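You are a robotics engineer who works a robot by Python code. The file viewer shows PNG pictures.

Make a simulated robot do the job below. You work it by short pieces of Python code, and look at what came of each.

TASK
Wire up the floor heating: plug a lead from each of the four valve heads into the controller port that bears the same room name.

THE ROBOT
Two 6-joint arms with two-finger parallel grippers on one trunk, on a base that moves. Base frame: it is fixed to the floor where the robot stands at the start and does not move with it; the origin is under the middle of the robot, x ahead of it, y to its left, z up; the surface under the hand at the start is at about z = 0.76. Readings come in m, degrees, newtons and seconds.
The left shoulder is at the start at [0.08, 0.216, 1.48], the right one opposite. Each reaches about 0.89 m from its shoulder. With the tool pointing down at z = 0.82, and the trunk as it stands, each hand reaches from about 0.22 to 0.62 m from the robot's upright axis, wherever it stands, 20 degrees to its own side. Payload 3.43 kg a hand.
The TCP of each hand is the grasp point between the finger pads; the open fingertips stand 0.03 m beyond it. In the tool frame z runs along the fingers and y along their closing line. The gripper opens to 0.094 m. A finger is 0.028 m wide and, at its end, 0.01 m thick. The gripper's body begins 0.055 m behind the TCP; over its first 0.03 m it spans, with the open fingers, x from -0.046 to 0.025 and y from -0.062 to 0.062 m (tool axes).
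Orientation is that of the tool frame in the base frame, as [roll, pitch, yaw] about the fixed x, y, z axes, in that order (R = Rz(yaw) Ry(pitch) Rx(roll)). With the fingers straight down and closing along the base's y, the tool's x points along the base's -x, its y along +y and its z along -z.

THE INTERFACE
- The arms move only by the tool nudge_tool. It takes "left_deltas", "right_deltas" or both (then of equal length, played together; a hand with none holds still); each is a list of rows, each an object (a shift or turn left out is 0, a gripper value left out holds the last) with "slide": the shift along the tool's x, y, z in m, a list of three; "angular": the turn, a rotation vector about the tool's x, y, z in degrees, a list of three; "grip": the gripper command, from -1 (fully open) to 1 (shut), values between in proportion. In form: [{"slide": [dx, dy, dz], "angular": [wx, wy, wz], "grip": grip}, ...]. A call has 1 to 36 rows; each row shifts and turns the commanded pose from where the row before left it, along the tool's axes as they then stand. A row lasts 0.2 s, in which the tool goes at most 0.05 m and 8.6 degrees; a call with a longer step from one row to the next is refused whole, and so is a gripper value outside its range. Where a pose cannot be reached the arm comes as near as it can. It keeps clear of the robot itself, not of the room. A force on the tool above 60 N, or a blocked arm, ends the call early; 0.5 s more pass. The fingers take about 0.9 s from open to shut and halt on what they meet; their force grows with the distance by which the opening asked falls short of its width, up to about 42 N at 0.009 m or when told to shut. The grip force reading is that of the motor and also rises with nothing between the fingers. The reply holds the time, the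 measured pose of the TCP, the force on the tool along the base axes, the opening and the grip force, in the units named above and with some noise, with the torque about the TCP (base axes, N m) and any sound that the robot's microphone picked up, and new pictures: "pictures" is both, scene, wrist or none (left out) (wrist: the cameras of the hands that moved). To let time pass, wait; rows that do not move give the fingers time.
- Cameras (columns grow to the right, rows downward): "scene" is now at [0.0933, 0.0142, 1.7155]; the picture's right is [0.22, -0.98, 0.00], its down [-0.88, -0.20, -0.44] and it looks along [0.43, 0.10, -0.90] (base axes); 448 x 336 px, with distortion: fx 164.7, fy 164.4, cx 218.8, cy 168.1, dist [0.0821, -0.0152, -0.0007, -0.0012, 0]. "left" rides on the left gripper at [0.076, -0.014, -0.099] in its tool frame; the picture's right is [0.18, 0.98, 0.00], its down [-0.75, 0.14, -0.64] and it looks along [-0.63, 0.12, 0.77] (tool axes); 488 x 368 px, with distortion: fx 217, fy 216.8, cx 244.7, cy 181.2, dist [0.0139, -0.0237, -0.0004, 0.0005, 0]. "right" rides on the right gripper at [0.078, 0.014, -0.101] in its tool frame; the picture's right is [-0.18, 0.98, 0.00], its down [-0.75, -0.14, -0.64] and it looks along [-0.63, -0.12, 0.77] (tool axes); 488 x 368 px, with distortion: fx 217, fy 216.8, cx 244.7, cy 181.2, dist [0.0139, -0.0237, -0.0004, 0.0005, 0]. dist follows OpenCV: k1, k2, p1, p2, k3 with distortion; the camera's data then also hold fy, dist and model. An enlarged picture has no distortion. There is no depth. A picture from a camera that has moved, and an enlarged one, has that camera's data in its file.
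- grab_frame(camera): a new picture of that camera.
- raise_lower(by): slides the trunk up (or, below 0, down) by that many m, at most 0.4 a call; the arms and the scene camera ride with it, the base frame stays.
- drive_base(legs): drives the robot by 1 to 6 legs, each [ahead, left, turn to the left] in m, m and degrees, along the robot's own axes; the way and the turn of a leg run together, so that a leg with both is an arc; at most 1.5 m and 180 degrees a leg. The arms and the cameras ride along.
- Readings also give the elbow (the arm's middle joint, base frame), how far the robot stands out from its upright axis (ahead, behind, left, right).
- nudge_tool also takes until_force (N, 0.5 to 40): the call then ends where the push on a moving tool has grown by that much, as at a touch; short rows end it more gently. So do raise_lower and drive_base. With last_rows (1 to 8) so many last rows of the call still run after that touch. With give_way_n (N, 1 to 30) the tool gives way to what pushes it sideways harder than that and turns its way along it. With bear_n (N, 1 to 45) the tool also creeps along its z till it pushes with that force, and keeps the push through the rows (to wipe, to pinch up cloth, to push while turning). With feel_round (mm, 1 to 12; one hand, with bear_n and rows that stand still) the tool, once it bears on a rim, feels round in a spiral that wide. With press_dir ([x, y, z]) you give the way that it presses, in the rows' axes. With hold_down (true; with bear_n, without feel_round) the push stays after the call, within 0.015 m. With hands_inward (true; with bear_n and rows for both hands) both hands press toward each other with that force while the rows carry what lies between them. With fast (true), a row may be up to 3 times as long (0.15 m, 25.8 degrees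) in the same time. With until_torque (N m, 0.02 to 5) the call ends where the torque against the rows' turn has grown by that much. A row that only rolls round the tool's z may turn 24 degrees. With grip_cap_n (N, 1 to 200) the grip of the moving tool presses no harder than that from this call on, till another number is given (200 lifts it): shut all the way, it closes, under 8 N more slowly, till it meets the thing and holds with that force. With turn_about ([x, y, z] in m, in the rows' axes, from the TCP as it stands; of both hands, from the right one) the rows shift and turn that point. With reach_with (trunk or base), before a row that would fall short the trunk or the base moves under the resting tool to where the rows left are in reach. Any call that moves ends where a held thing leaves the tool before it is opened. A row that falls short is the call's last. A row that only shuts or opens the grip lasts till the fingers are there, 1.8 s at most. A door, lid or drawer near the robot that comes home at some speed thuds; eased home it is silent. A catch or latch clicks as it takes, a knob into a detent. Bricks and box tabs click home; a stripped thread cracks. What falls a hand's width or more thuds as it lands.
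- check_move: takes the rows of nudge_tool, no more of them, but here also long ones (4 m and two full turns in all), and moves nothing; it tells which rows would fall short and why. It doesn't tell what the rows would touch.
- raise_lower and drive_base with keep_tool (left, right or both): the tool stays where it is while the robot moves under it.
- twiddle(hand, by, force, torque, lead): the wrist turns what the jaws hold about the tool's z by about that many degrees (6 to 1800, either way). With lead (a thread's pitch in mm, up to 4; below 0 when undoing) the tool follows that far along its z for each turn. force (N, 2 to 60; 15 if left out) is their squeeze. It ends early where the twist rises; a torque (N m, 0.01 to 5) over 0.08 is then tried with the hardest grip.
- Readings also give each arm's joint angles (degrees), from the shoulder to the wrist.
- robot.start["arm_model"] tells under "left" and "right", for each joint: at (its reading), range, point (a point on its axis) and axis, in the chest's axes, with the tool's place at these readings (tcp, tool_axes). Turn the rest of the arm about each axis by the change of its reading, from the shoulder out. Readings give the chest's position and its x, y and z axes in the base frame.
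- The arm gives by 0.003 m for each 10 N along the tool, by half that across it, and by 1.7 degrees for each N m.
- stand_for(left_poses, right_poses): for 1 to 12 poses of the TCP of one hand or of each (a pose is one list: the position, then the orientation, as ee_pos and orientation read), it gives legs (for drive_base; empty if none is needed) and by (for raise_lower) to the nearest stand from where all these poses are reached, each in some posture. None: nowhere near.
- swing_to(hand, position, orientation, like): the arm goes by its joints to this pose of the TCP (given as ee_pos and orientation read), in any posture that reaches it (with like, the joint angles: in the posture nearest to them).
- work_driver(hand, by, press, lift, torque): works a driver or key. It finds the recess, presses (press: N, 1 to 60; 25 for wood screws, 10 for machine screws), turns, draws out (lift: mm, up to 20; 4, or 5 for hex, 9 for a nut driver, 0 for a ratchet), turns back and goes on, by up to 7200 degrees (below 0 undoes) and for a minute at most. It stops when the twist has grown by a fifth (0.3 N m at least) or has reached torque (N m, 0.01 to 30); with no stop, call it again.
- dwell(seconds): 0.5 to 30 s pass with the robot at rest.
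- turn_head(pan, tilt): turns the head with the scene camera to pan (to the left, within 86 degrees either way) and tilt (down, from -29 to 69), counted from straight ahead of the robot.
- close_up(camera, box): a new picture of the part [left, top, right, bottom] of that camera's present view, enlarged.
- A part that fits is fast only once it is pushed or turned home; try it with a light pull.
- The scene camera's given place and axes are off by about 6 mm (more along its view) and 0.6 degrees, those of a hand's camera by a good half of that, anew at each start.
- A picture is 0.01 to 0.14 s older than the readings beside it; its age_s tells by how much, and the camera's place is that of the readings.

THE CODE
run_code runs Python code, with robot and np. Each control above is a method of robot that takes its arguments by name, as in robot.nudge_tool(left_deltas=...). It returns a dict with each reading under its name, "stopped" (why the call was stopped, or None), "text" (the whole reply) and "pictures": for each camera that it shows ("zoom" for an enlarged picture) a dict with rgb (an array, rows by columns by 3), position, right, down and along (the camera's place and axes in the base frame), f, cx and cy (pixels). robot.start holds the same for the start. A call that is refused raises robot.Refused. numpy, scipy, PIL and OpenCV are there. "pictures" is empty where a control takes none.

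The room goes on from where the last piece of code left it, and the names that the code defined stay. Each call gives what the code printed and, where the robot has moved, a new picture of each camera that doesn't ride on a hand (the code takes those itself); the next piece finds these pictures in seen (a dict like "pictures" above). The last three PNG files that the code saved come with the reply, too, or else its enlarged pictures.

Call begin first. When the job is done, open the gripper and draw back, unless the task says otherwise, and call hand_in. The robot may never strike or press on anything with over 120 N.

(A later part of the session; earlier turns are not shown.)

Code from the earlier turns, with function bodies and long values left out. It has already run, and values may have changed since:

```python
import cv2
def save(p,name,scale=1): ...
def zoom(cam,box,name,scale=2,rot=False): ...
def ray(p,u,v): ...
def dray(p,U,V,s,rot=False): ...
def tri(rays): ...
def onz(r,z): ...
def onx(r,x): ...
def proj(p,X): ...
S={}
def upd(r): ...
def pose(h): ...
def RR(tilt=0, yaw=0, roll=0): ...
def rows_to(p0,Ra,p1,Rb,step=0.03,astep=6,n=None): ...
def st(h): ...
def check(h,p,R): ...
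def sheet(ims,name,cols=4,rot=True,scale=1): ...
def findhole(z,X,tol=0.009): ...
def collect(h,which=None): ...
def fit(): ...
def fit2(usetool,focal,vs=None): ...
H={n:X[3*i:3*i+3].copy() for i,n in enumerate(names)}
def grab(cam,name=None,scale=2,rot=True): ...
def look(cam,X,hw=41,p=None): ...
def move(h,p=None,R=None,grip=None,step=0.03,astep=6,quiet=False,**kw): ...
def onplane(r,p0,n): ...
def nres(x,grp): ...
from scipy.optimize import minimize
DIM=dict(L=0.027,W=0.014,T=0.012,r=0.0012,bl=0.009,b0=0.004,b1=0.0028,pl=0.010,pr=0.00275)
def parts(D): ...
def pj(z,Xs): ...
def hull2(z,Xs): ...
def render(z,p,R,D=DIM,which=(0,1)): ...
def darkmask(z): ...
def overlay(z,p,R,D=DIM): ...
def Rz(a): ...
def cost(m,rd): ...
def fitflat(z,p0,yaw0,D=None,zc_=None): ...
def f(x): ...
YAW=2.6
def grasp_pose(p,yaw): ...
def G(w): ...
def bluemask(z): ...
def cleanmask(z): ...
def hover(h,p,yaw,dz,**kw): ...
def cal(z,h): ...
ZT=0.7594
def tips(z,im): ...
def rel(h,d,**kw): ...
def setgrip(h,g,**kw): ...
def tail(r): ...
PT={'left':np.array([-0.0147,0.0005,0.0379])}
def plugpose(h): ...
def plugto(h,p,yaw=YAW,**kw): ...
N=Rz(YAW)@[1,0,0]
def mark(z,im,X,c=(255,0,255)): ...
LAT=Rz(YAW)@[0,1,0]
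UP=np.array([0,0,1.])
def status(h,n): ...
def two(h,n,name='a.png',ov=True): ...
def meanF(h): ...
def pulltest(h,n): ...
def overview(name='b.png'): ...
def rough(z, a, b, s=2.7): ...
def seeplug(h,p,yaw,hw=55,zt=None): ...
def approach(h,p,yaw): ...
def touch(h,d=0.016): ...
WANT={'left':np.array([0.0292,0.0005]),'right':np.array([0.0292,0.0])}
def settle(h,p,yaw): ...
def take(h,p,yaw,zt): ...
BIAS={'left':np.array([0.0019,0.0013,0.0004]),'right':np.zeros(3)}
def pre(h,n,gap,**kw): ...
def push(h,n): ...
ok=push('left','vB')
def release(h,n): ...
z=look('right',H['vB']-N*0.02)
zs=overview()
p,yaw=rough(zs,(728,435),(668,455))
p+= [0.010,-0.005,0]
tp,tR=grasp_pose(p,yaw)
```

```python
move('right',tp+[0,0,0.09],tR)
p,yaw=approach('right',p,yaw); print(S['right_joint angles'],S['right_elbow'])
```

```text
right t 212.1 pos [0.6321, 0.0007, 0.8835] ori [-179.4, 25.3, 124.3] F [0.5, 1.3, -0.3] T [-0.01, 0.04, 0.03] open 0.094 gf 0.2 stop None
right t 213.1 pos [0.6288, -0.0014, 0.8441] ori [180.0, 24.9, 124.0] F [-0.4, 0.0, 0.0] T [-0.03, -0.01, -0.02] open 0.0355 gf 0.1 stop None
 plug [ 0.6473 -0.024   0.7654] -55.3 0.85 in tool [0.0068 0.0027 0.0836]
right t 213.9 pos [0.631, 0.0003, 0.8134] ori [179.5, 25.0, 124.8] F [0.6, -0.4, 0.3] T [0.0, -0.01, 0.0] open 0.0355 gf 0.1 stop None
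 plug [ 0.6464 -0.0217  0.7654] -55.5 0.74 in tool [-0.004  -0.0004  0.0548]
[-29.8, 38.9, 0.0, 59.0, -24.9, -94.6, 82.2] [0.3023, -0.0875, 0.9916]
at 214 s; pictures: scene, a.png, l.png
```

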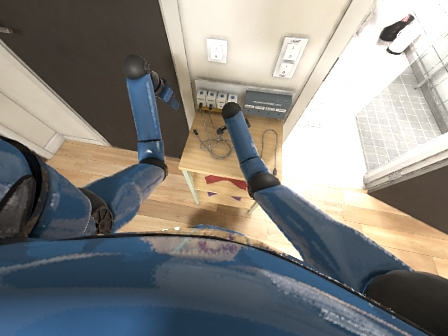

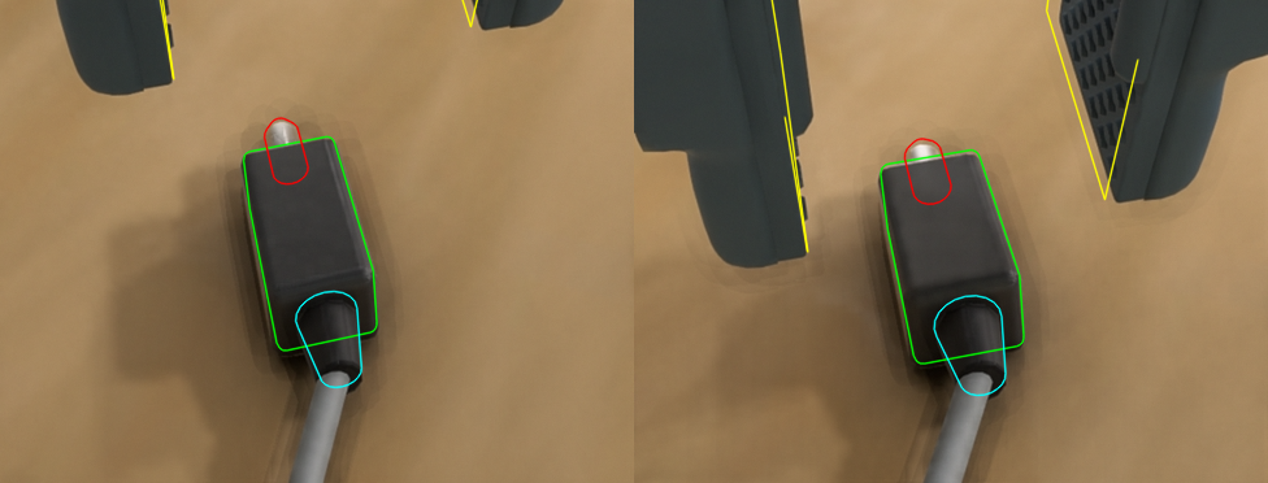

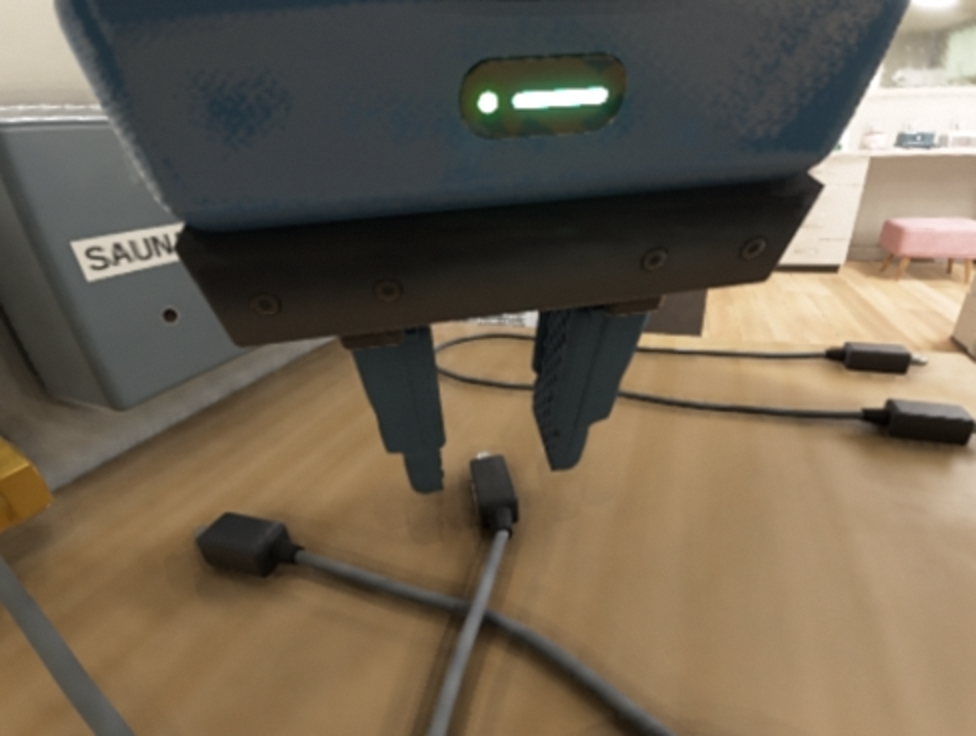

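```python
WANT['right']=np.array([0.0282,-0.0005])
p,yaw,zt=settle('right',p,yaw)
take('right',p,yaw,zt); print(PT)
```

```text
plug [ 0.6476 -0.0242  0.7654] -56.0 0.59 in tool [-0.0127 -0.0004  0.0471]
   stopped in row 7 (right hand): the force on the tool changed by as much as was asked; the commanded pose now lies on the row's line, as far along as the tool got
 touch z 0.7927 stopped
 plug [ 0.6466 -0.0241  0.7656] -56.3 0.45 in tool [-0.0141 -0.0008  0.0366]
 err [ 0.0002 -0.0004] yaw err -0.2
right t 218.8 pos [0.6326, -0.0014, 0.7948] ori [-179.9, 25.2, 124.0] F [0.5, 0.2, -0.1] T [-0.01, 0.0, 0.0] open 0.0142 gf 42.3 stop None
   meanF [-0.27, 0.05, -0.16]  
{'left': array([-0.0145,  0.0005,  0.0375]), 'right': array([-0.0138, -0.0005,  0.0373])}
at 219 s; pictures: scene, a.png, b.png
```

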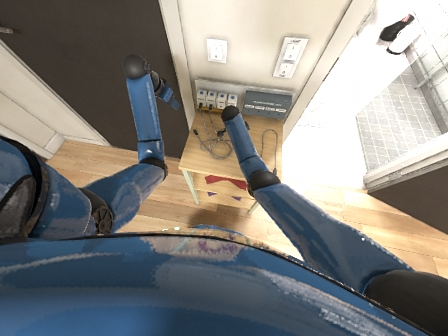

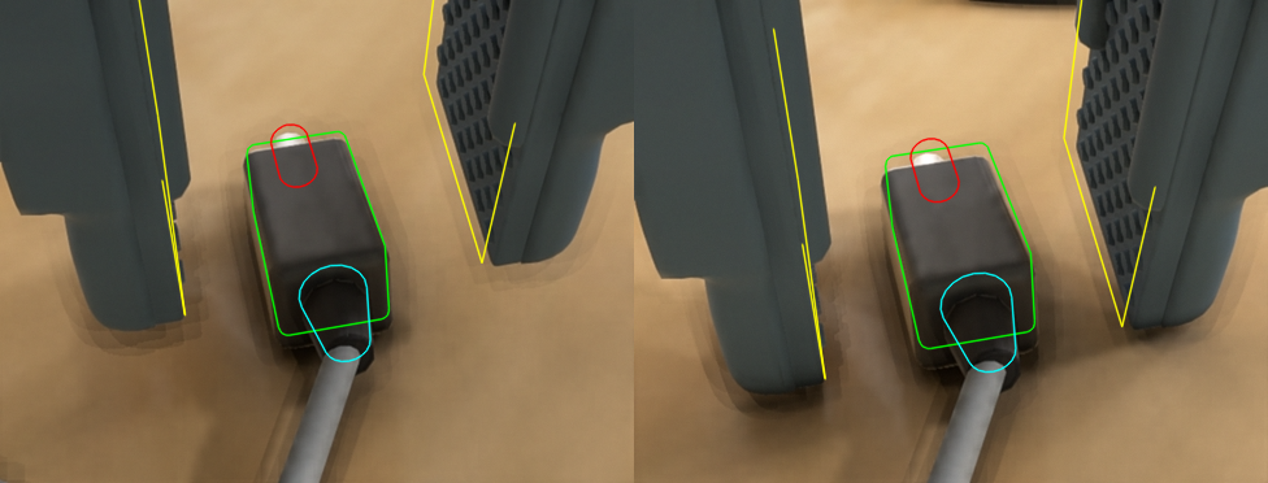

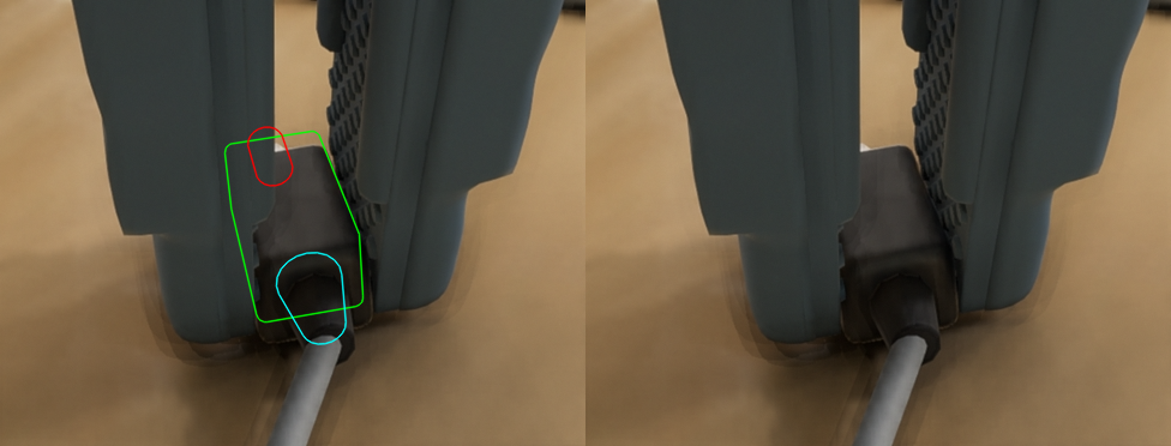

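```python
setgrip('right',G(0.036))
z=look('right',p-Rz(yaw)@[0.013,0,0],hw=55)
a=cv2.GaussianBlur(np.asarray(z['rgb']).astype(np.float32),(0,0),1.5)[::-1,::-1]
for n,(u,v) in dict(top=(240,170),rear=(225,250),boot=(262,250),fl=(90,200),fr=(420,100),pad=(360,120),tab=(240,50),sh=(190,290),cab=(255,330)).items(): print(n,a[v,u])
sheet([z['rgb'],cleanmask(z)[...,None]*np.ones(3)*255],'a.png',2)
```

```text
right t 220.1 pos [0.6329, -0.0013, 0.7944] ori [-179.9, 25.2, 124.0] F [0.1, 0.5, 0.0] T [-0.02, -0.01, 0.0] open 0.0359 gf 0.0 stop None
   meanF [0.0, -0.3, 0.06]  
top [71.5052 67.1949 63.1828]
rear [18.9169 14.6199  9.1169]
boot [25.6383 22.5055 19.5125]
fl [52.0106 55.7854 53.0284]
fr [51.3028 56.6293 54.59  ]
pad [44.86   46.512  44.5854]
tab [198.8338 167.9174 122.9086]
sh [94.8814 77.0531 59.0652]
cab [123.8746 122.0908 117.3675]
at 220 s; pictures: scene, a.png
```

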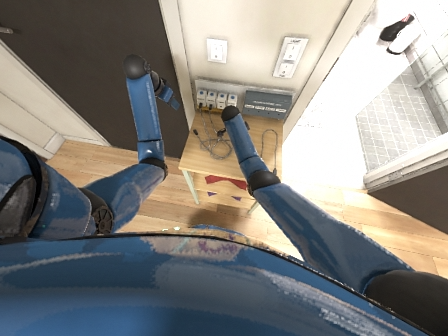

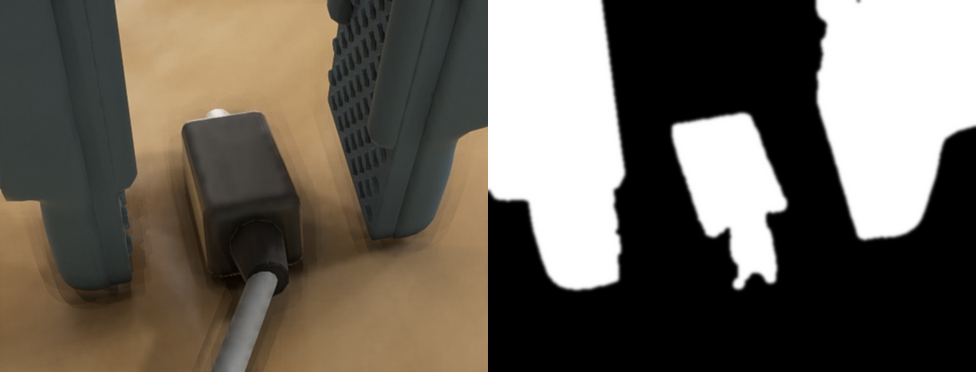

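```python
def darkmask(z):
    a=cv2.GaussianBlur(np.asarray(z['rgb']).astype(np.float32),(0,0),1.0)
    rb=(a[...,0]-a[...,2])/(a.sum(2)/3+8); g=a.mean(2); lvl=np.percentile(g,85)
    return (((rb<0.33)&(rb>-0.17)&(g<0.68*lvl))|(g<0.3*lvl)).astype(np.float32)
p,yaw,im=seeplug('right',p,yaw,zt=pose('right')[0][2]-0.0339)
rel('right',[0,0,0.004],quiet=True)
p,yaw,zt=settle('right',p,yaw)
take('right',p,yaw,zt); print(PT)
```

```text
plug [ 0.6449 -0.0215  0.7665] -58.0 0.84 in tool [-0.0093 -0.0013  0.0352]
 plug [ 0.6438 -0.0215  0.7654] -59.0 0.85 in tool [-0.0107 -0.0013  0.0442]
   stopped in row 10 (right hand): the force on the tool changed by as much as was asked; the commanded pose now lies on the row's line, as far along as the tool got
 touch z 0.7934 stopped
 plug [ 0.6427 -0.0179  0.7663] -59.5 0.85 in tool [-0.0109 -0.0007  0.0352]
 err [-0.0032 -0.0001] yaw err -0.6
   stopped in row 5 (right hand): the force on the tool changed by as much as was asked; the commanded pose now lies on the row's line, as far along as the tool got
 touch z 0.7937 stopped
 plug [ 0.642  -0.0177  0.7666] -60.2 0.87 in tool [-0.0124 -0.0003  0.0359]
 err [-0.0016  0.0003] yaw err -1.3
   stopped in row 6 (right hand): the force on the tool changed by as much as was asked; the commanded pose now lies on the row's line, as far along as the tool got
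 touch z 0.7931 stopped
 plug [ 0.6407 -0.0165  0.766 ] -61.5 0.89 in tool [-0.0135 -0.0008  0.0364]
 err [-0.0004 -0.0002] yaw err -2.6
right t 231.8 pos [0.6271, 0.008, 0.7931] ori [179.8, 25.3, 121.0] F [0.6, 0.1, -0.6] T [-0.02, 0.01, -0.03] open 0.0139 gf 41.5 stop None
   meanF [0.22, 0.12, -0.32]  
{'left': array([-0.0145,  0.0005,  0.0375]), 'right': array([-0.0132, -0.0005,  0.0371])}
at 232 s; pictures: scene, a.png, b.png
```

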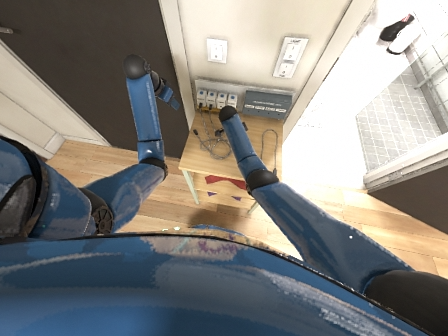

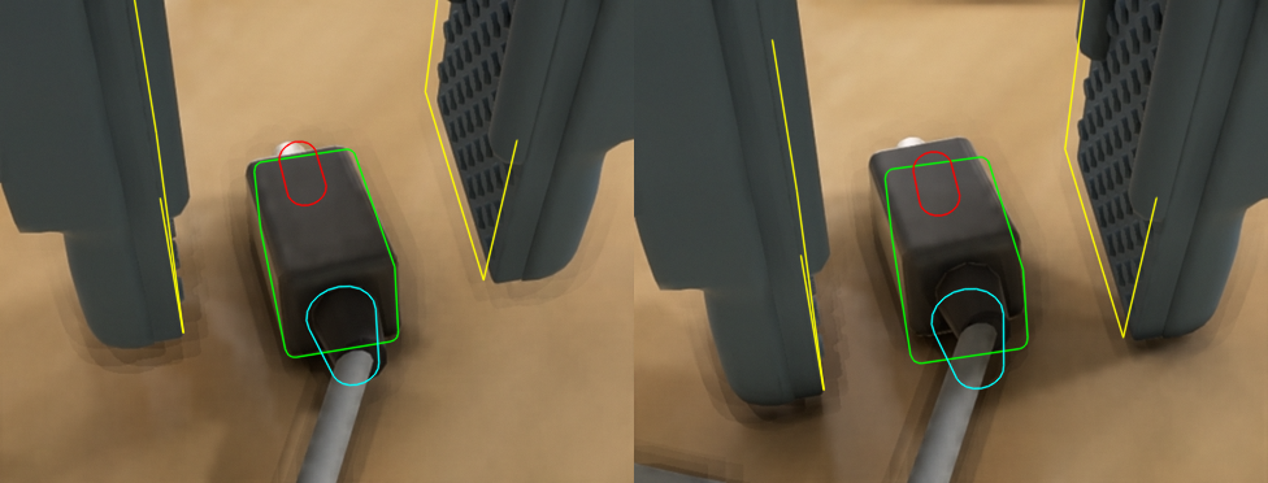

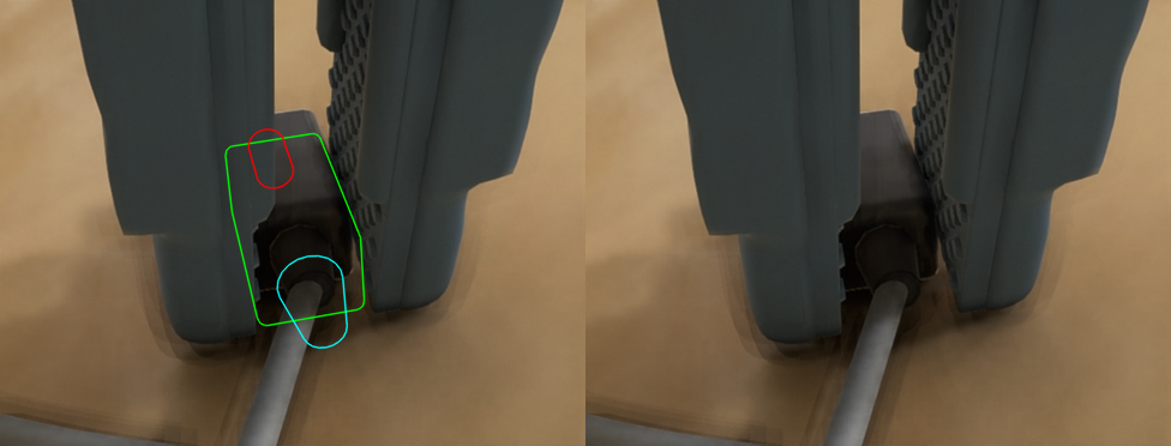

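```python
def darkmask(z):
    a=cv2.GaussianBlur(np.asarray(z['rgb']).astype(np.float32),(0,0),1.0)
    rb=(a[...,0]-a[...,2])/(a.sum(2)/3+8); g=a.mean(2); lvl=np.percentile(g,85)
    return ((rb<0.30)&(rb>-0.17)&(g<0.7*lvl)).astype(np.float32)
def rtop(z,p,R,D):
    m=np.zeros((z['rgb'].shape[0]*2,z['rgb'].shape[1]*2),np.uint8)
    b=parts(D)[0]; b=b[b[:,2]>D['T']/2-D['r']*0.6]
    cv2.fillConvexPoly(m,np.round((hull2(z,b@R.T+p)*2+0.5)*16).astype(np.int32),255,cv2.LINE_8,4)
    return cv2.resize(m,None,fx=0.5,fy=0.5,interpolation=cv2.INTER_AREA)/255.
def fitflat(z,p0,yaw0,D=None,zc_=None):
    D=D or DIM
    m=cleanmask(z); zz=zc_ or ZT+D['T']/2
    def f(x):
        p=np.array([x[0]*1e-3,x[1]*1e-3,zz]); R=Rz(x[2]*3)
        sil=render(z,p,R,D); top=rtop(z,p,R,D)
        return float((1.5*top*(1-m)).sum()+(sil*(0.1-1.1*m)).sum())
    x0=np.array([p0[0]*1e3,p0[1]*1e3,yaw0/3])
    for st_ in (4,1.5):
        s=minimize(f,x0,method='Nelder-Mead',options=dict(initial_simplex=np.vstack([x0,x0+np.eye(3)*st_]),xatol=0.03,fatol=2)); x0=s.x
    p=np.array([x0[0]*1e-3,x0[1]*1e-3,zz]); R=Rz(x0[2]*3); top=rtop(z,p,R,D)
    return p,x0[2]*3,(top*m).sum()/top.sum()
setgrip('right',G(0.036))
p,yaw,im=seeplug('right',p,yaw,zt=pose('right')[0][2]-0.0339)
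rel('right',[0,0,0.004],quiet=True)
p,yaw,zt=settle('right',p,yaw)
```

```text
right t 233.1 pos [0.6283, 0.0075, 0.7942] ori [179.8, 25.3, 121.0] F [-0.8, 0.5, -0.1] T [-0.02, 0.0, 0.02] open 0.0357 gf 0.1 stop None
   meanF [-0.3, -0.41, -0.34]  
 plug [ 0.6448 -0.0209  0.7663] -59.5 0.96 in tool [-0.0178 -0.0006  0.0393]
 plug [ 0.6448 -0.024   0.7654] -58.9 0.98 in tool [-0.0126  0.0002  0.0457]
   stopped in row 8 (right hand): the force on the tool changed by as much as was asked; the commanded pose now lies on the row's line, as far along as the tool got
 touch z 0.7933 stopped
 plug [ 0.6447 -0.0209  0.7662] -59.3 0.96 in tool [-0.0128  0.0005  0.036 ]
 err [-0.0012  0.0011] yaw err -0.4
   stopped in row 5 (right hand): the force on the tool changed by as much as was asked; the commanded pose now lies on the row's line, as far along as the tool got
 touch z 0.7938 stopped
 plug [ 0.6442 -0.0213  0.7667] -59.4 0.96 in tool [-0.0138 -0.0012  0.0365]
 err [-0.0001 -0.0006] yaw err -0.4
at 240 s; pictures: scene, a.png
```

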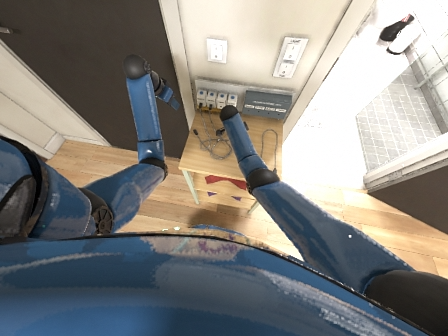

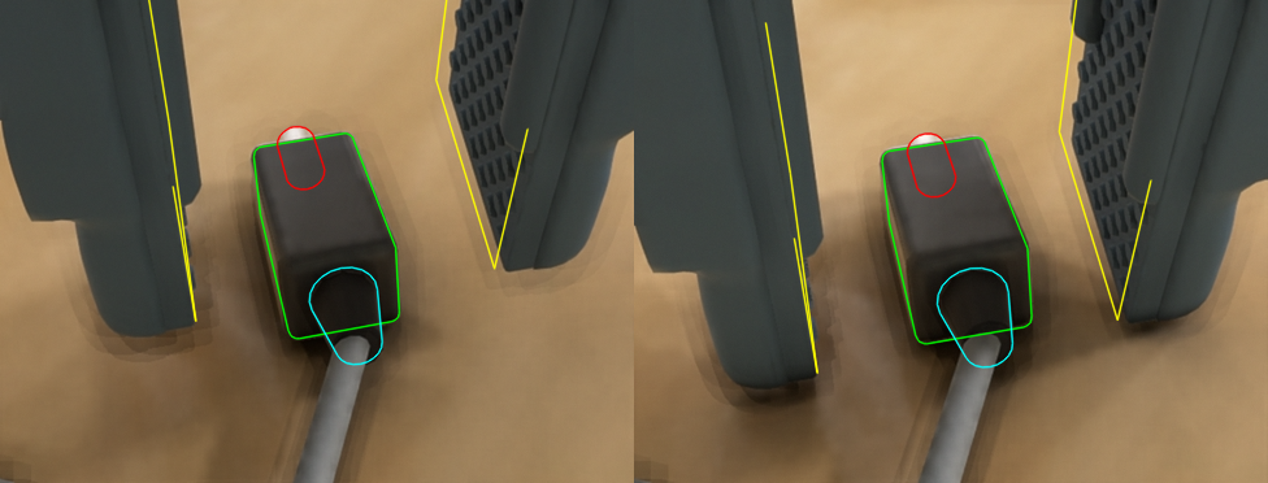

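```python
take('right',p,yaw,zt); print(PT)
rel('right',[0,0,0.025],step=0.008,until_force=3)
plugto('right',[0.685,-0.085,0.81],yaw=-35,step=0.008,astep=3,until_force=3)
print(meanF('right'))
zs=overview('a.png')
```

```text
right t 241.5 pos [0.6299, 0.0037, 0.7942] ori [179.9, 25.3, 121.2] F [-0.2, 0.1, 0.0] T [0.01, 0.02, -0.02] open 0.0133 gf 41.8 stop None
   meanF [0.09, -0.27, 0.14]  
{'left': array([-0.0145,  0.0005,  0.0375]), 'right': array([-0.0135, -0.0005,  0.0372])}
right t 243.0 pos [0.6316, 0.0029, 0.8186] ori [179.9, 25.3, 121.2] F [-0.4, 0.1, 0.1] T [0.01, 0.01, 0.02] open 0.0133 gf 42.0 stop None
right t 246.6 pos [0.6624, -0.0698, 0.8386] ori [-179.9, 24.7, 144.7] F [-0.2, 0.1, -0.6] T [0.0, -0.01, -0.01] open 0.0133 gf 42.3 stop None
[-0.24  0.2   0.2 ]
at 247 s; pictures: scene, b.png, a.png
```

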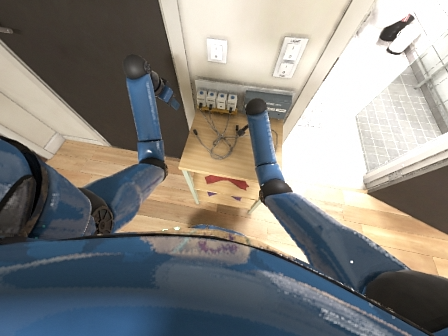

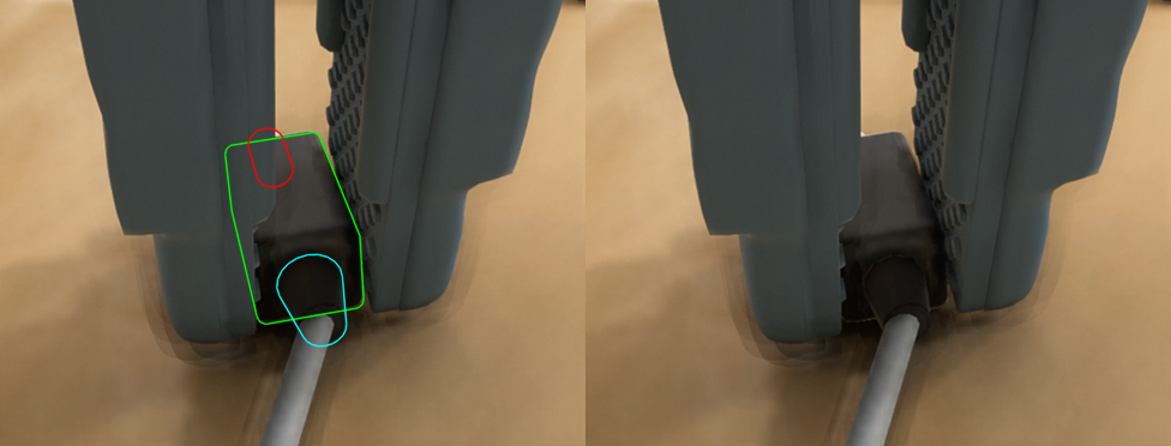

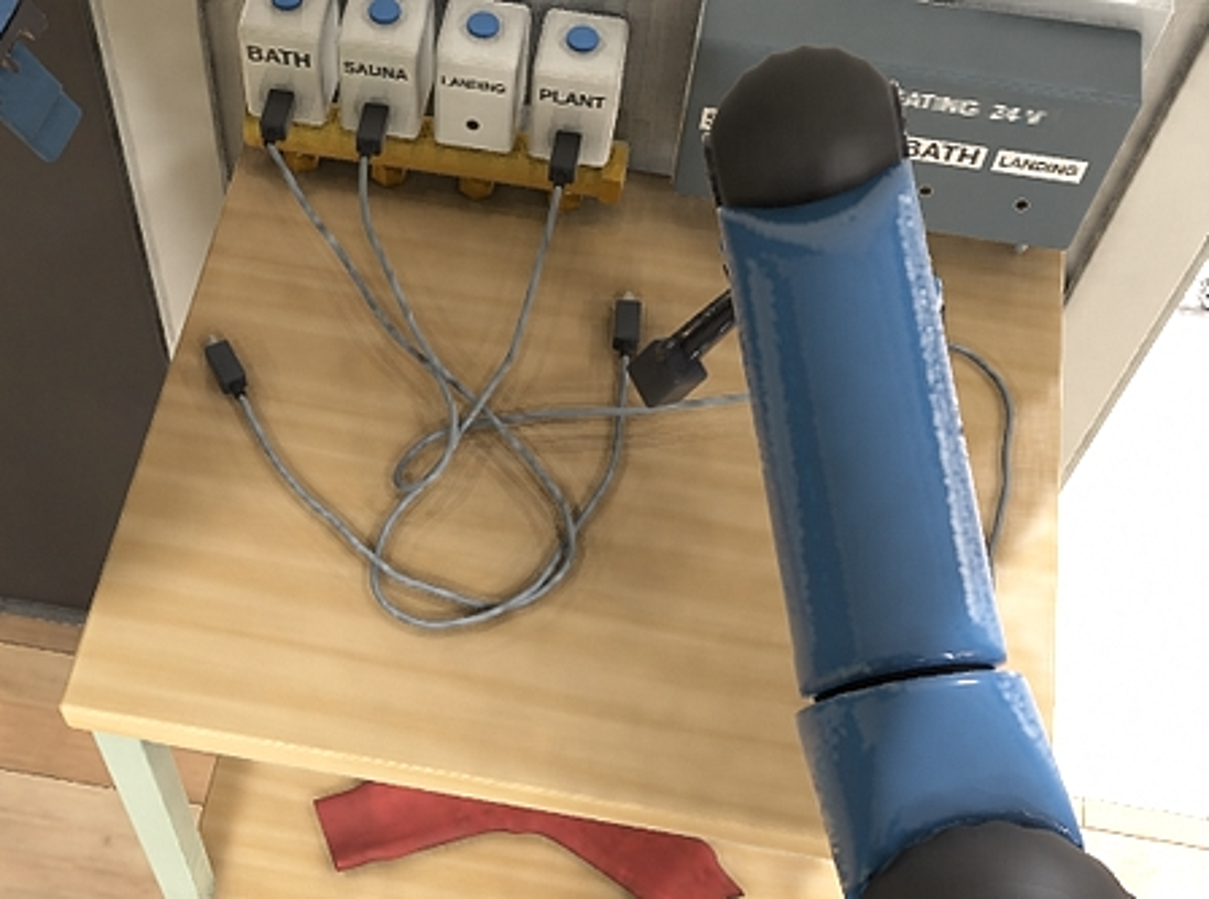

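```python
BIAS['right']=np.array([0.0,0.0,0.0])
plugto('right',H['cB']-N*0.045,yaw=-5,step=0.008,astep=3,until_force=3)
pre('right','cB',0.007,step=0.006,astep=3,until_force=3)
print(meanF('right'))
zs=overview('b.png')
move('left',[0.69,0.12,0.92],RR(33,-55),grip=-1)
print(meanF('right')); status('right','cB')
a,b=two('right','cB'); grab('left','l.png');
```

```text
right t 250.1 pos [0.7113, -0.0996, 0.8595] ori [179.9, 25.1, 175.1] F [0.5, -0.8, -0.3] T [0.01, -0.02, 0.02] open 0.0133 gf 42.1 stop None
right t 252.1 pos [0.7394, -0.1027, 0.8591] ori [179.9, 25.2, -177.5] F [-0.4, 0.7, -0.2] T [0.01, 0.01, 0.03] open 0.0133 gf 41.8 stop None
[-0.04 -0.21 -0.17]
left t 254.9 pos [0.688, 0.1189, 0.9205] ori [179.9, 32.7, 125.2] F [-0.4, -0.2, 0.9] T [0.04, 0.02, 0.03] open 0.0935 gf 0.0 stop None
[-0.12  0.04  0.01]
   plug face rel hole (along,left,up) mm [-17.3  -1.2   0.2]
at 255 s; pictures: scene, b.png, a.png, l.png
```

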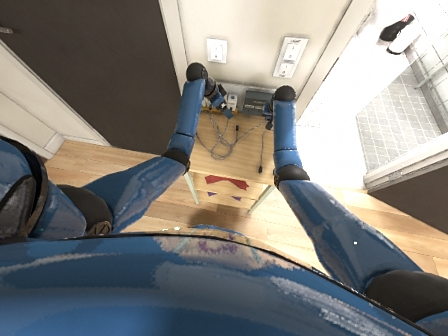

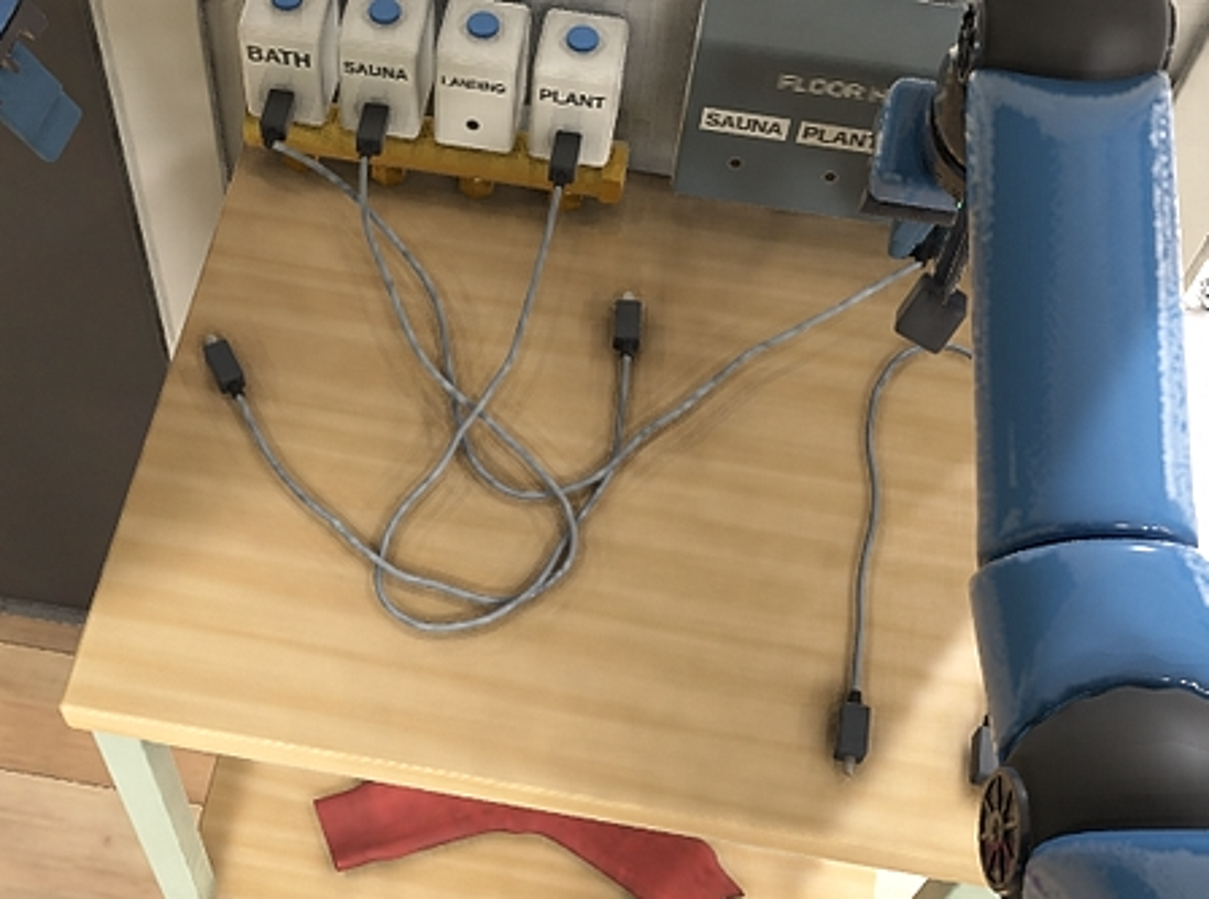

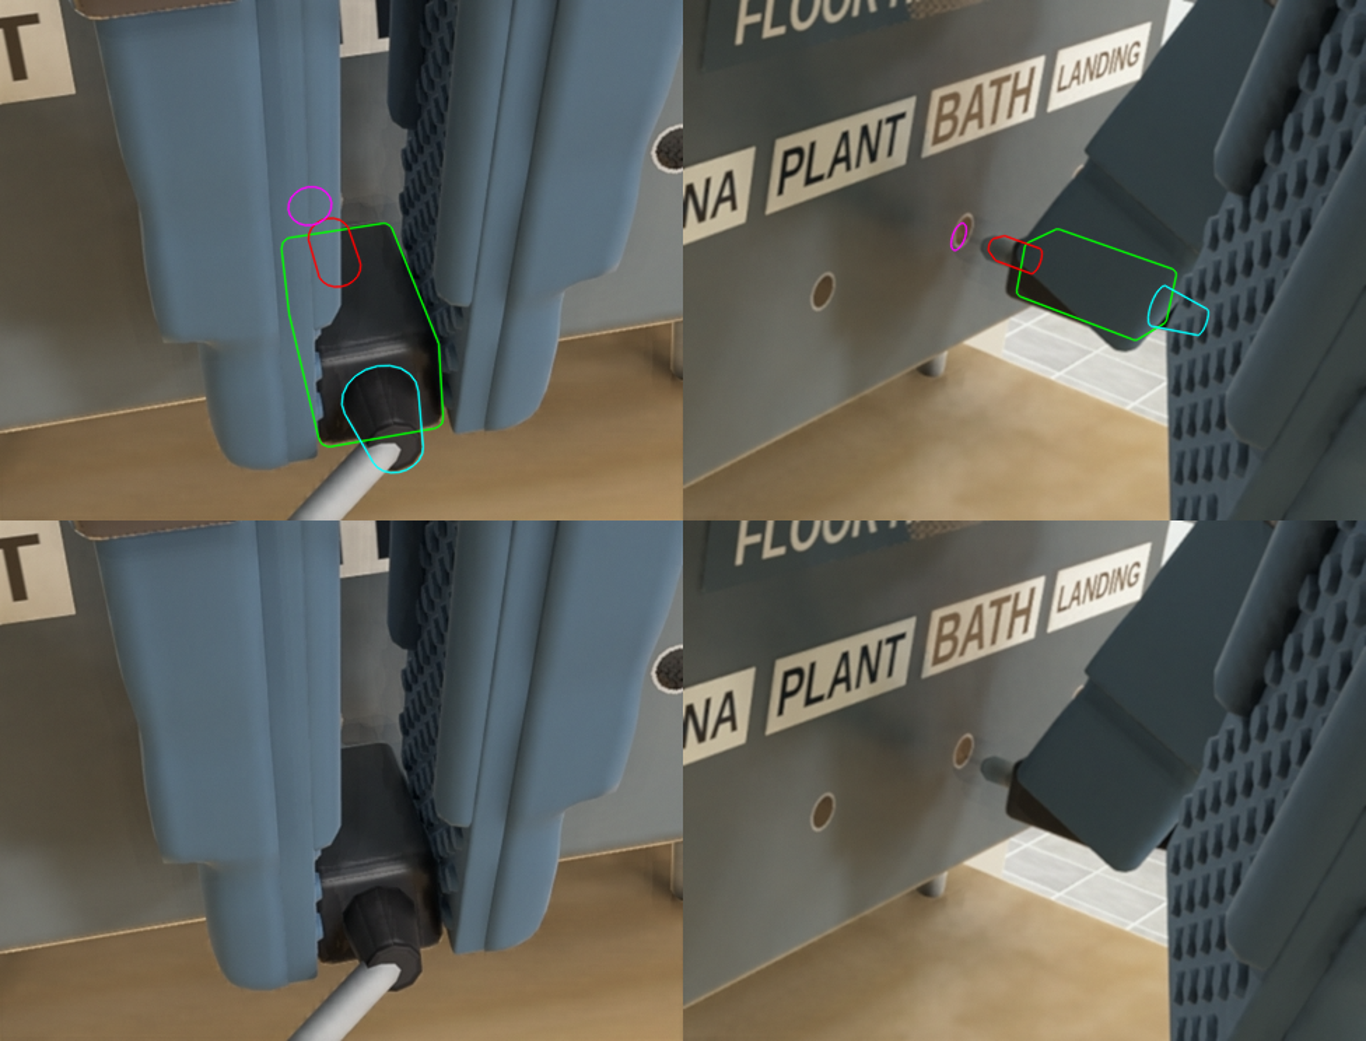

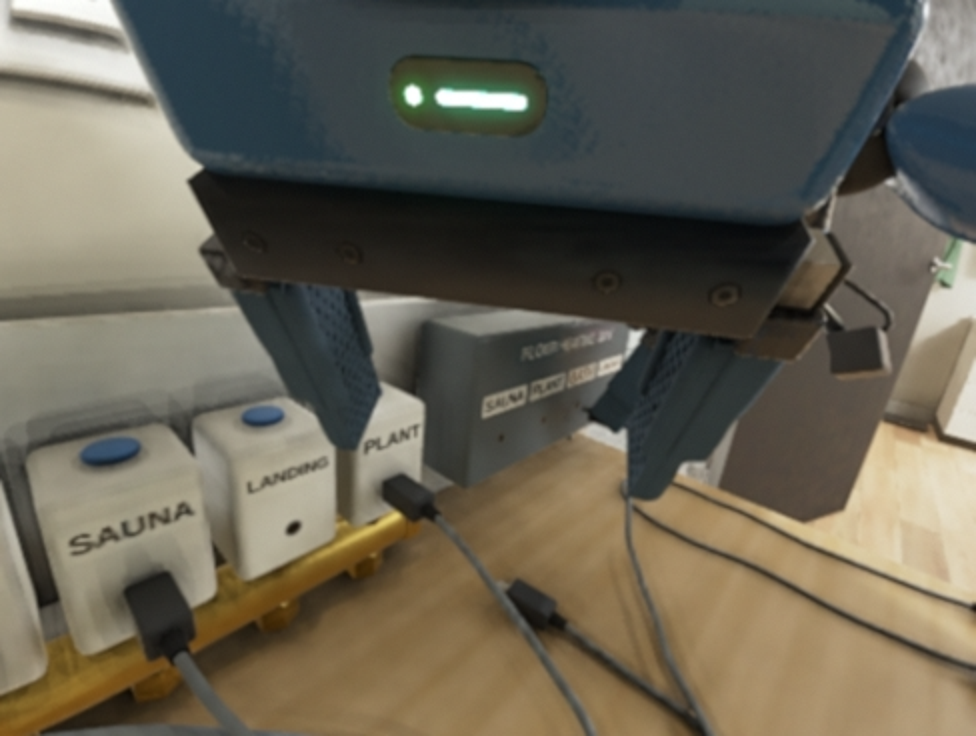

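```python
def solve(h,n,a,b,oa,ob,s=1.4):
    # oa, ob: (real hole - drawn hole) - (real pin - drawn pin), in displayed px
    A=[];y=[]
    for z,o in((a,oa),(b,ob)):
        J=np.array([(pj(z,(H[n]+e*0.001)[None])-pj(z,H[n][None]))[0] for e in Rz(YAW).T]).T*(-s)
        A.append(J);y+=list(o)
    A=np.vstack(A); d=np.linalg.lstsq(A,np.array(y,float),rcond=None)[0]
    cur=Rz(YAW).T@(plugpose(h)[0]-H[n])*1000
    print('bias',d.round(1),'resid',(A@d-y).round(1),'true plug face rel hole',(cur-d).round(1))
    BIAS[h]=d/1000
    return (cur-d)/1000
def disp(z,X,s=1.4):
    u,v=pj(z,np.array(X)[None])[0]; Hh,W=z['rgb'].shape[:2]
    return np.array([(W-1-u+0.5)*s-0.5,(Hh-1-v+0.5)*s-0.5])
print(disp(a,H['cL']),disp(a,H['cB']))
e=solve('right','cB',a,b,(8,-7),(12,-7))
rel('right',Rz(YAW)@[-0.013-e[0],-e[1],-e[2]],step=0.002)
status('right','cB'); a,b=two('right','cB')
```

```text
[672.9669 151.6841] [309.6072 205.8545]
bias [-2. -1.  2.] resid [-0.  -0.1  0.   0.1] true plug face rel hole [-15.3  -0.2  -1.8]
right t 256.2 pos [0.7427, -0.1039, 0.8613] ori [179.9, 25.2, -177.5] F [0.1, 0.1, 1.3] T [0.01, 0.0, -0.02] open 0.0133 gf 41.7 stop None
   plug face rel hole (along,left,up) mm [-14.4  -1.    2.8]
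at 256 s; pictures: scene, a.png
```

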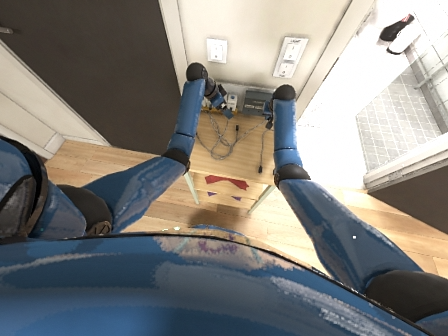

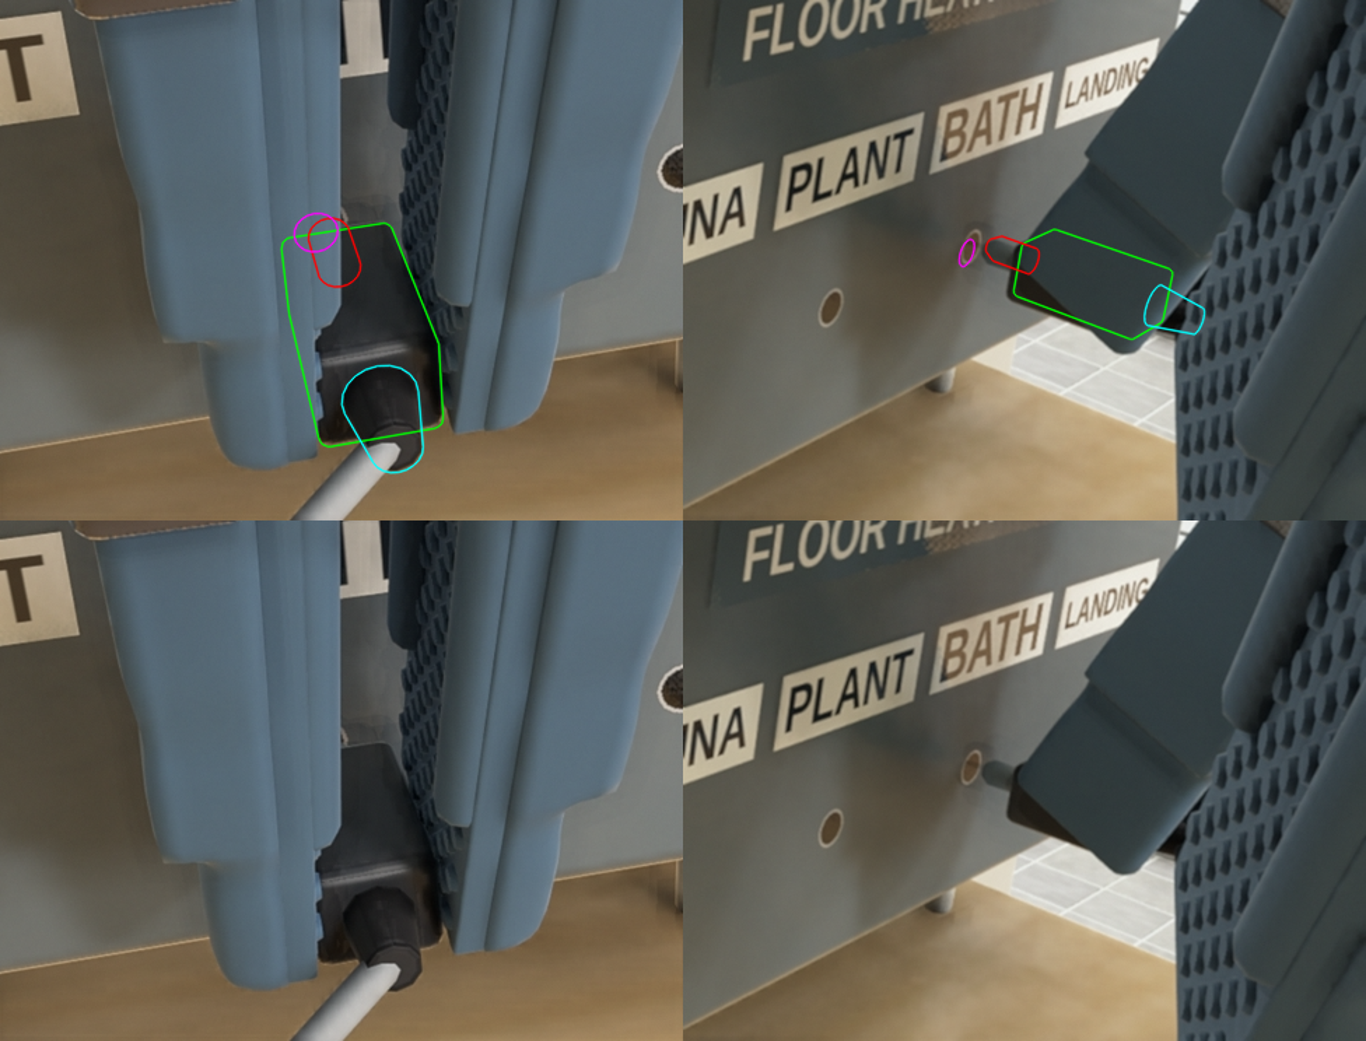

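```python
ok=push('right','cB'); print(ok)
a,b=two('right','cB',ov=False)
```

```text
stopped in row 13 (right hand): the force on the tool changed by as much as was asked; the commanded pose now lies on the row's line, as far along as the tool got
[-1.7   0.91 -0.24]
   plug face rel hole (along,left,up) mm [-8.  -0.3  1.8]
   heard: snap | stopped in row 13 (right hand): the force on the tool changed by as much as was asked; the commanded pose now lies on the row's line, as far along as the tool got
[-6.42  1.44  0.56]
   plug face rel hole (along,left,up) mm [-3.7 -0.3  0.6]
   F [-5.97  1.29  0.51] along -3.7
   F [-4.43  1.15  0.89] along -3.7
   F [-1.82  2.31  0.94] along -3.6
   F [1.42 1.53 1.01] along -3.6
   F [2.03 1.21 1.08] along -3.6
True
at 268 s; pictures: scene, a.png
```

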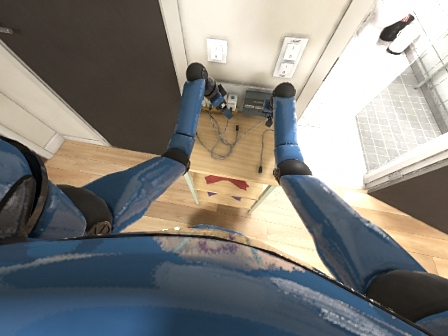

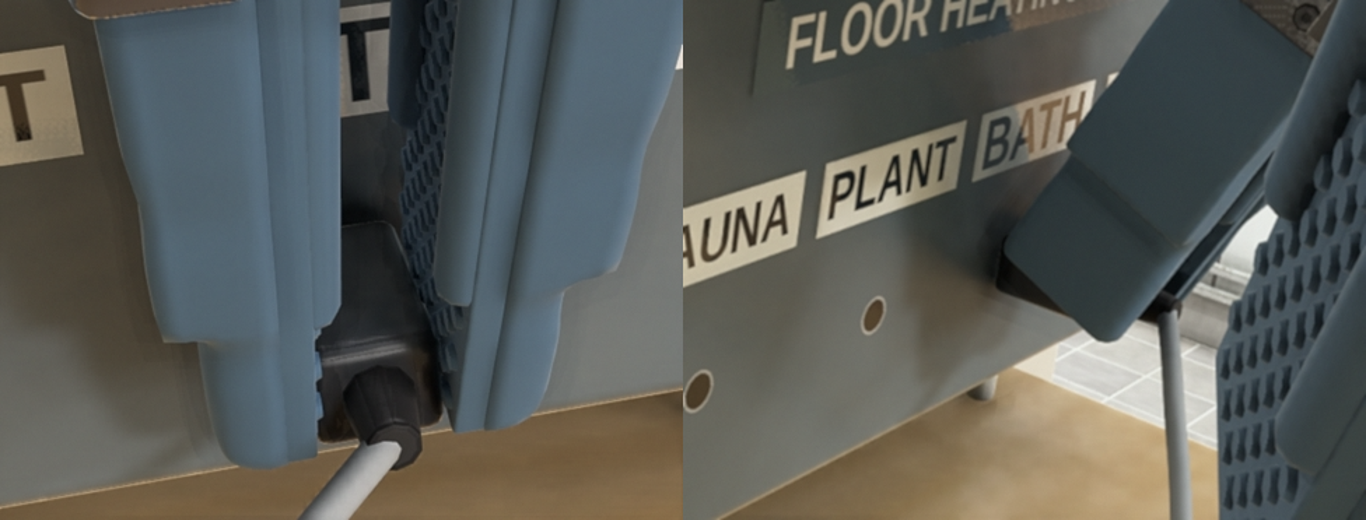

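```python
release('right','cB')
z=look('left',H['cB']-N*0.02); sheet([z['rgb']],'a.png',1,scale=1.6)
move('left',[0.62,0.34,0.95],RR(25,-20))
move('right',[0.58,-0.02,0.88],RR(22,40))
z1=look('right',[0.51,0.07,0.765],hw=80)
move('right',[0.64,-0.20,0.93],RR(25,10))
zs=overview()
sheet([z1['rgb']],'c.png',1,scale=2)
```

```text
stopped in row 8 (right hand): the force on the tool changed by as much as was asked; the commanded pose now lies on the row's line, as far along as the tool got
[-3.48  0.04  0.94]
   plug face rel hole (along,left,up) mm [-3.7 -0.4  0.6]
right t 272.8 pos [0.7545, -0.1025, 0.8595] ori [-179.6, 25.0, -177.4] F [-0.2, -0.6, 0.2] T [0.01, 0.02, -0.01] open 0.0274 gf 0.0 stop None
   meanF [0.35, -0.06, 0.22]  
right t 274.7 pos [0.707, -0.1044, 0.9188] ori [-179.6, 25.0, -177.4] F [-0.1, 0.0, -0.2] T [-0.01, 0.01, 0.01] open 0.0274 gf 0.1 stop None
left t 276.8 pos [0.6213, 0.3389, 0.9508] ori [-179.7, 24.8, 160.0] F [-0.2, -0.1, -0.6] T [-0.02, -0.02, 0.03] open 0.0935 gf 0.1 stop None
right t 278.7 pos [0.5792, -0.0188, 0.8793] ori [179.8, 22.1, -140.0] F [-0.1, 0.0, -0.3] T [0.01, -0.03, -0.03] open 0.0274 gf 0.0 stop None
right t 280.6 pos [0.6413, -0.2007, 0.9306] ori [179.8, 25.1, -170.2] F [0.2, -0.3, -0.6] T [-0.03, -0.04, 0.02] open 0.0274 gf 0.0 stop None
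at 281 s; pictures: scene, a.png, b.png, c.png
```

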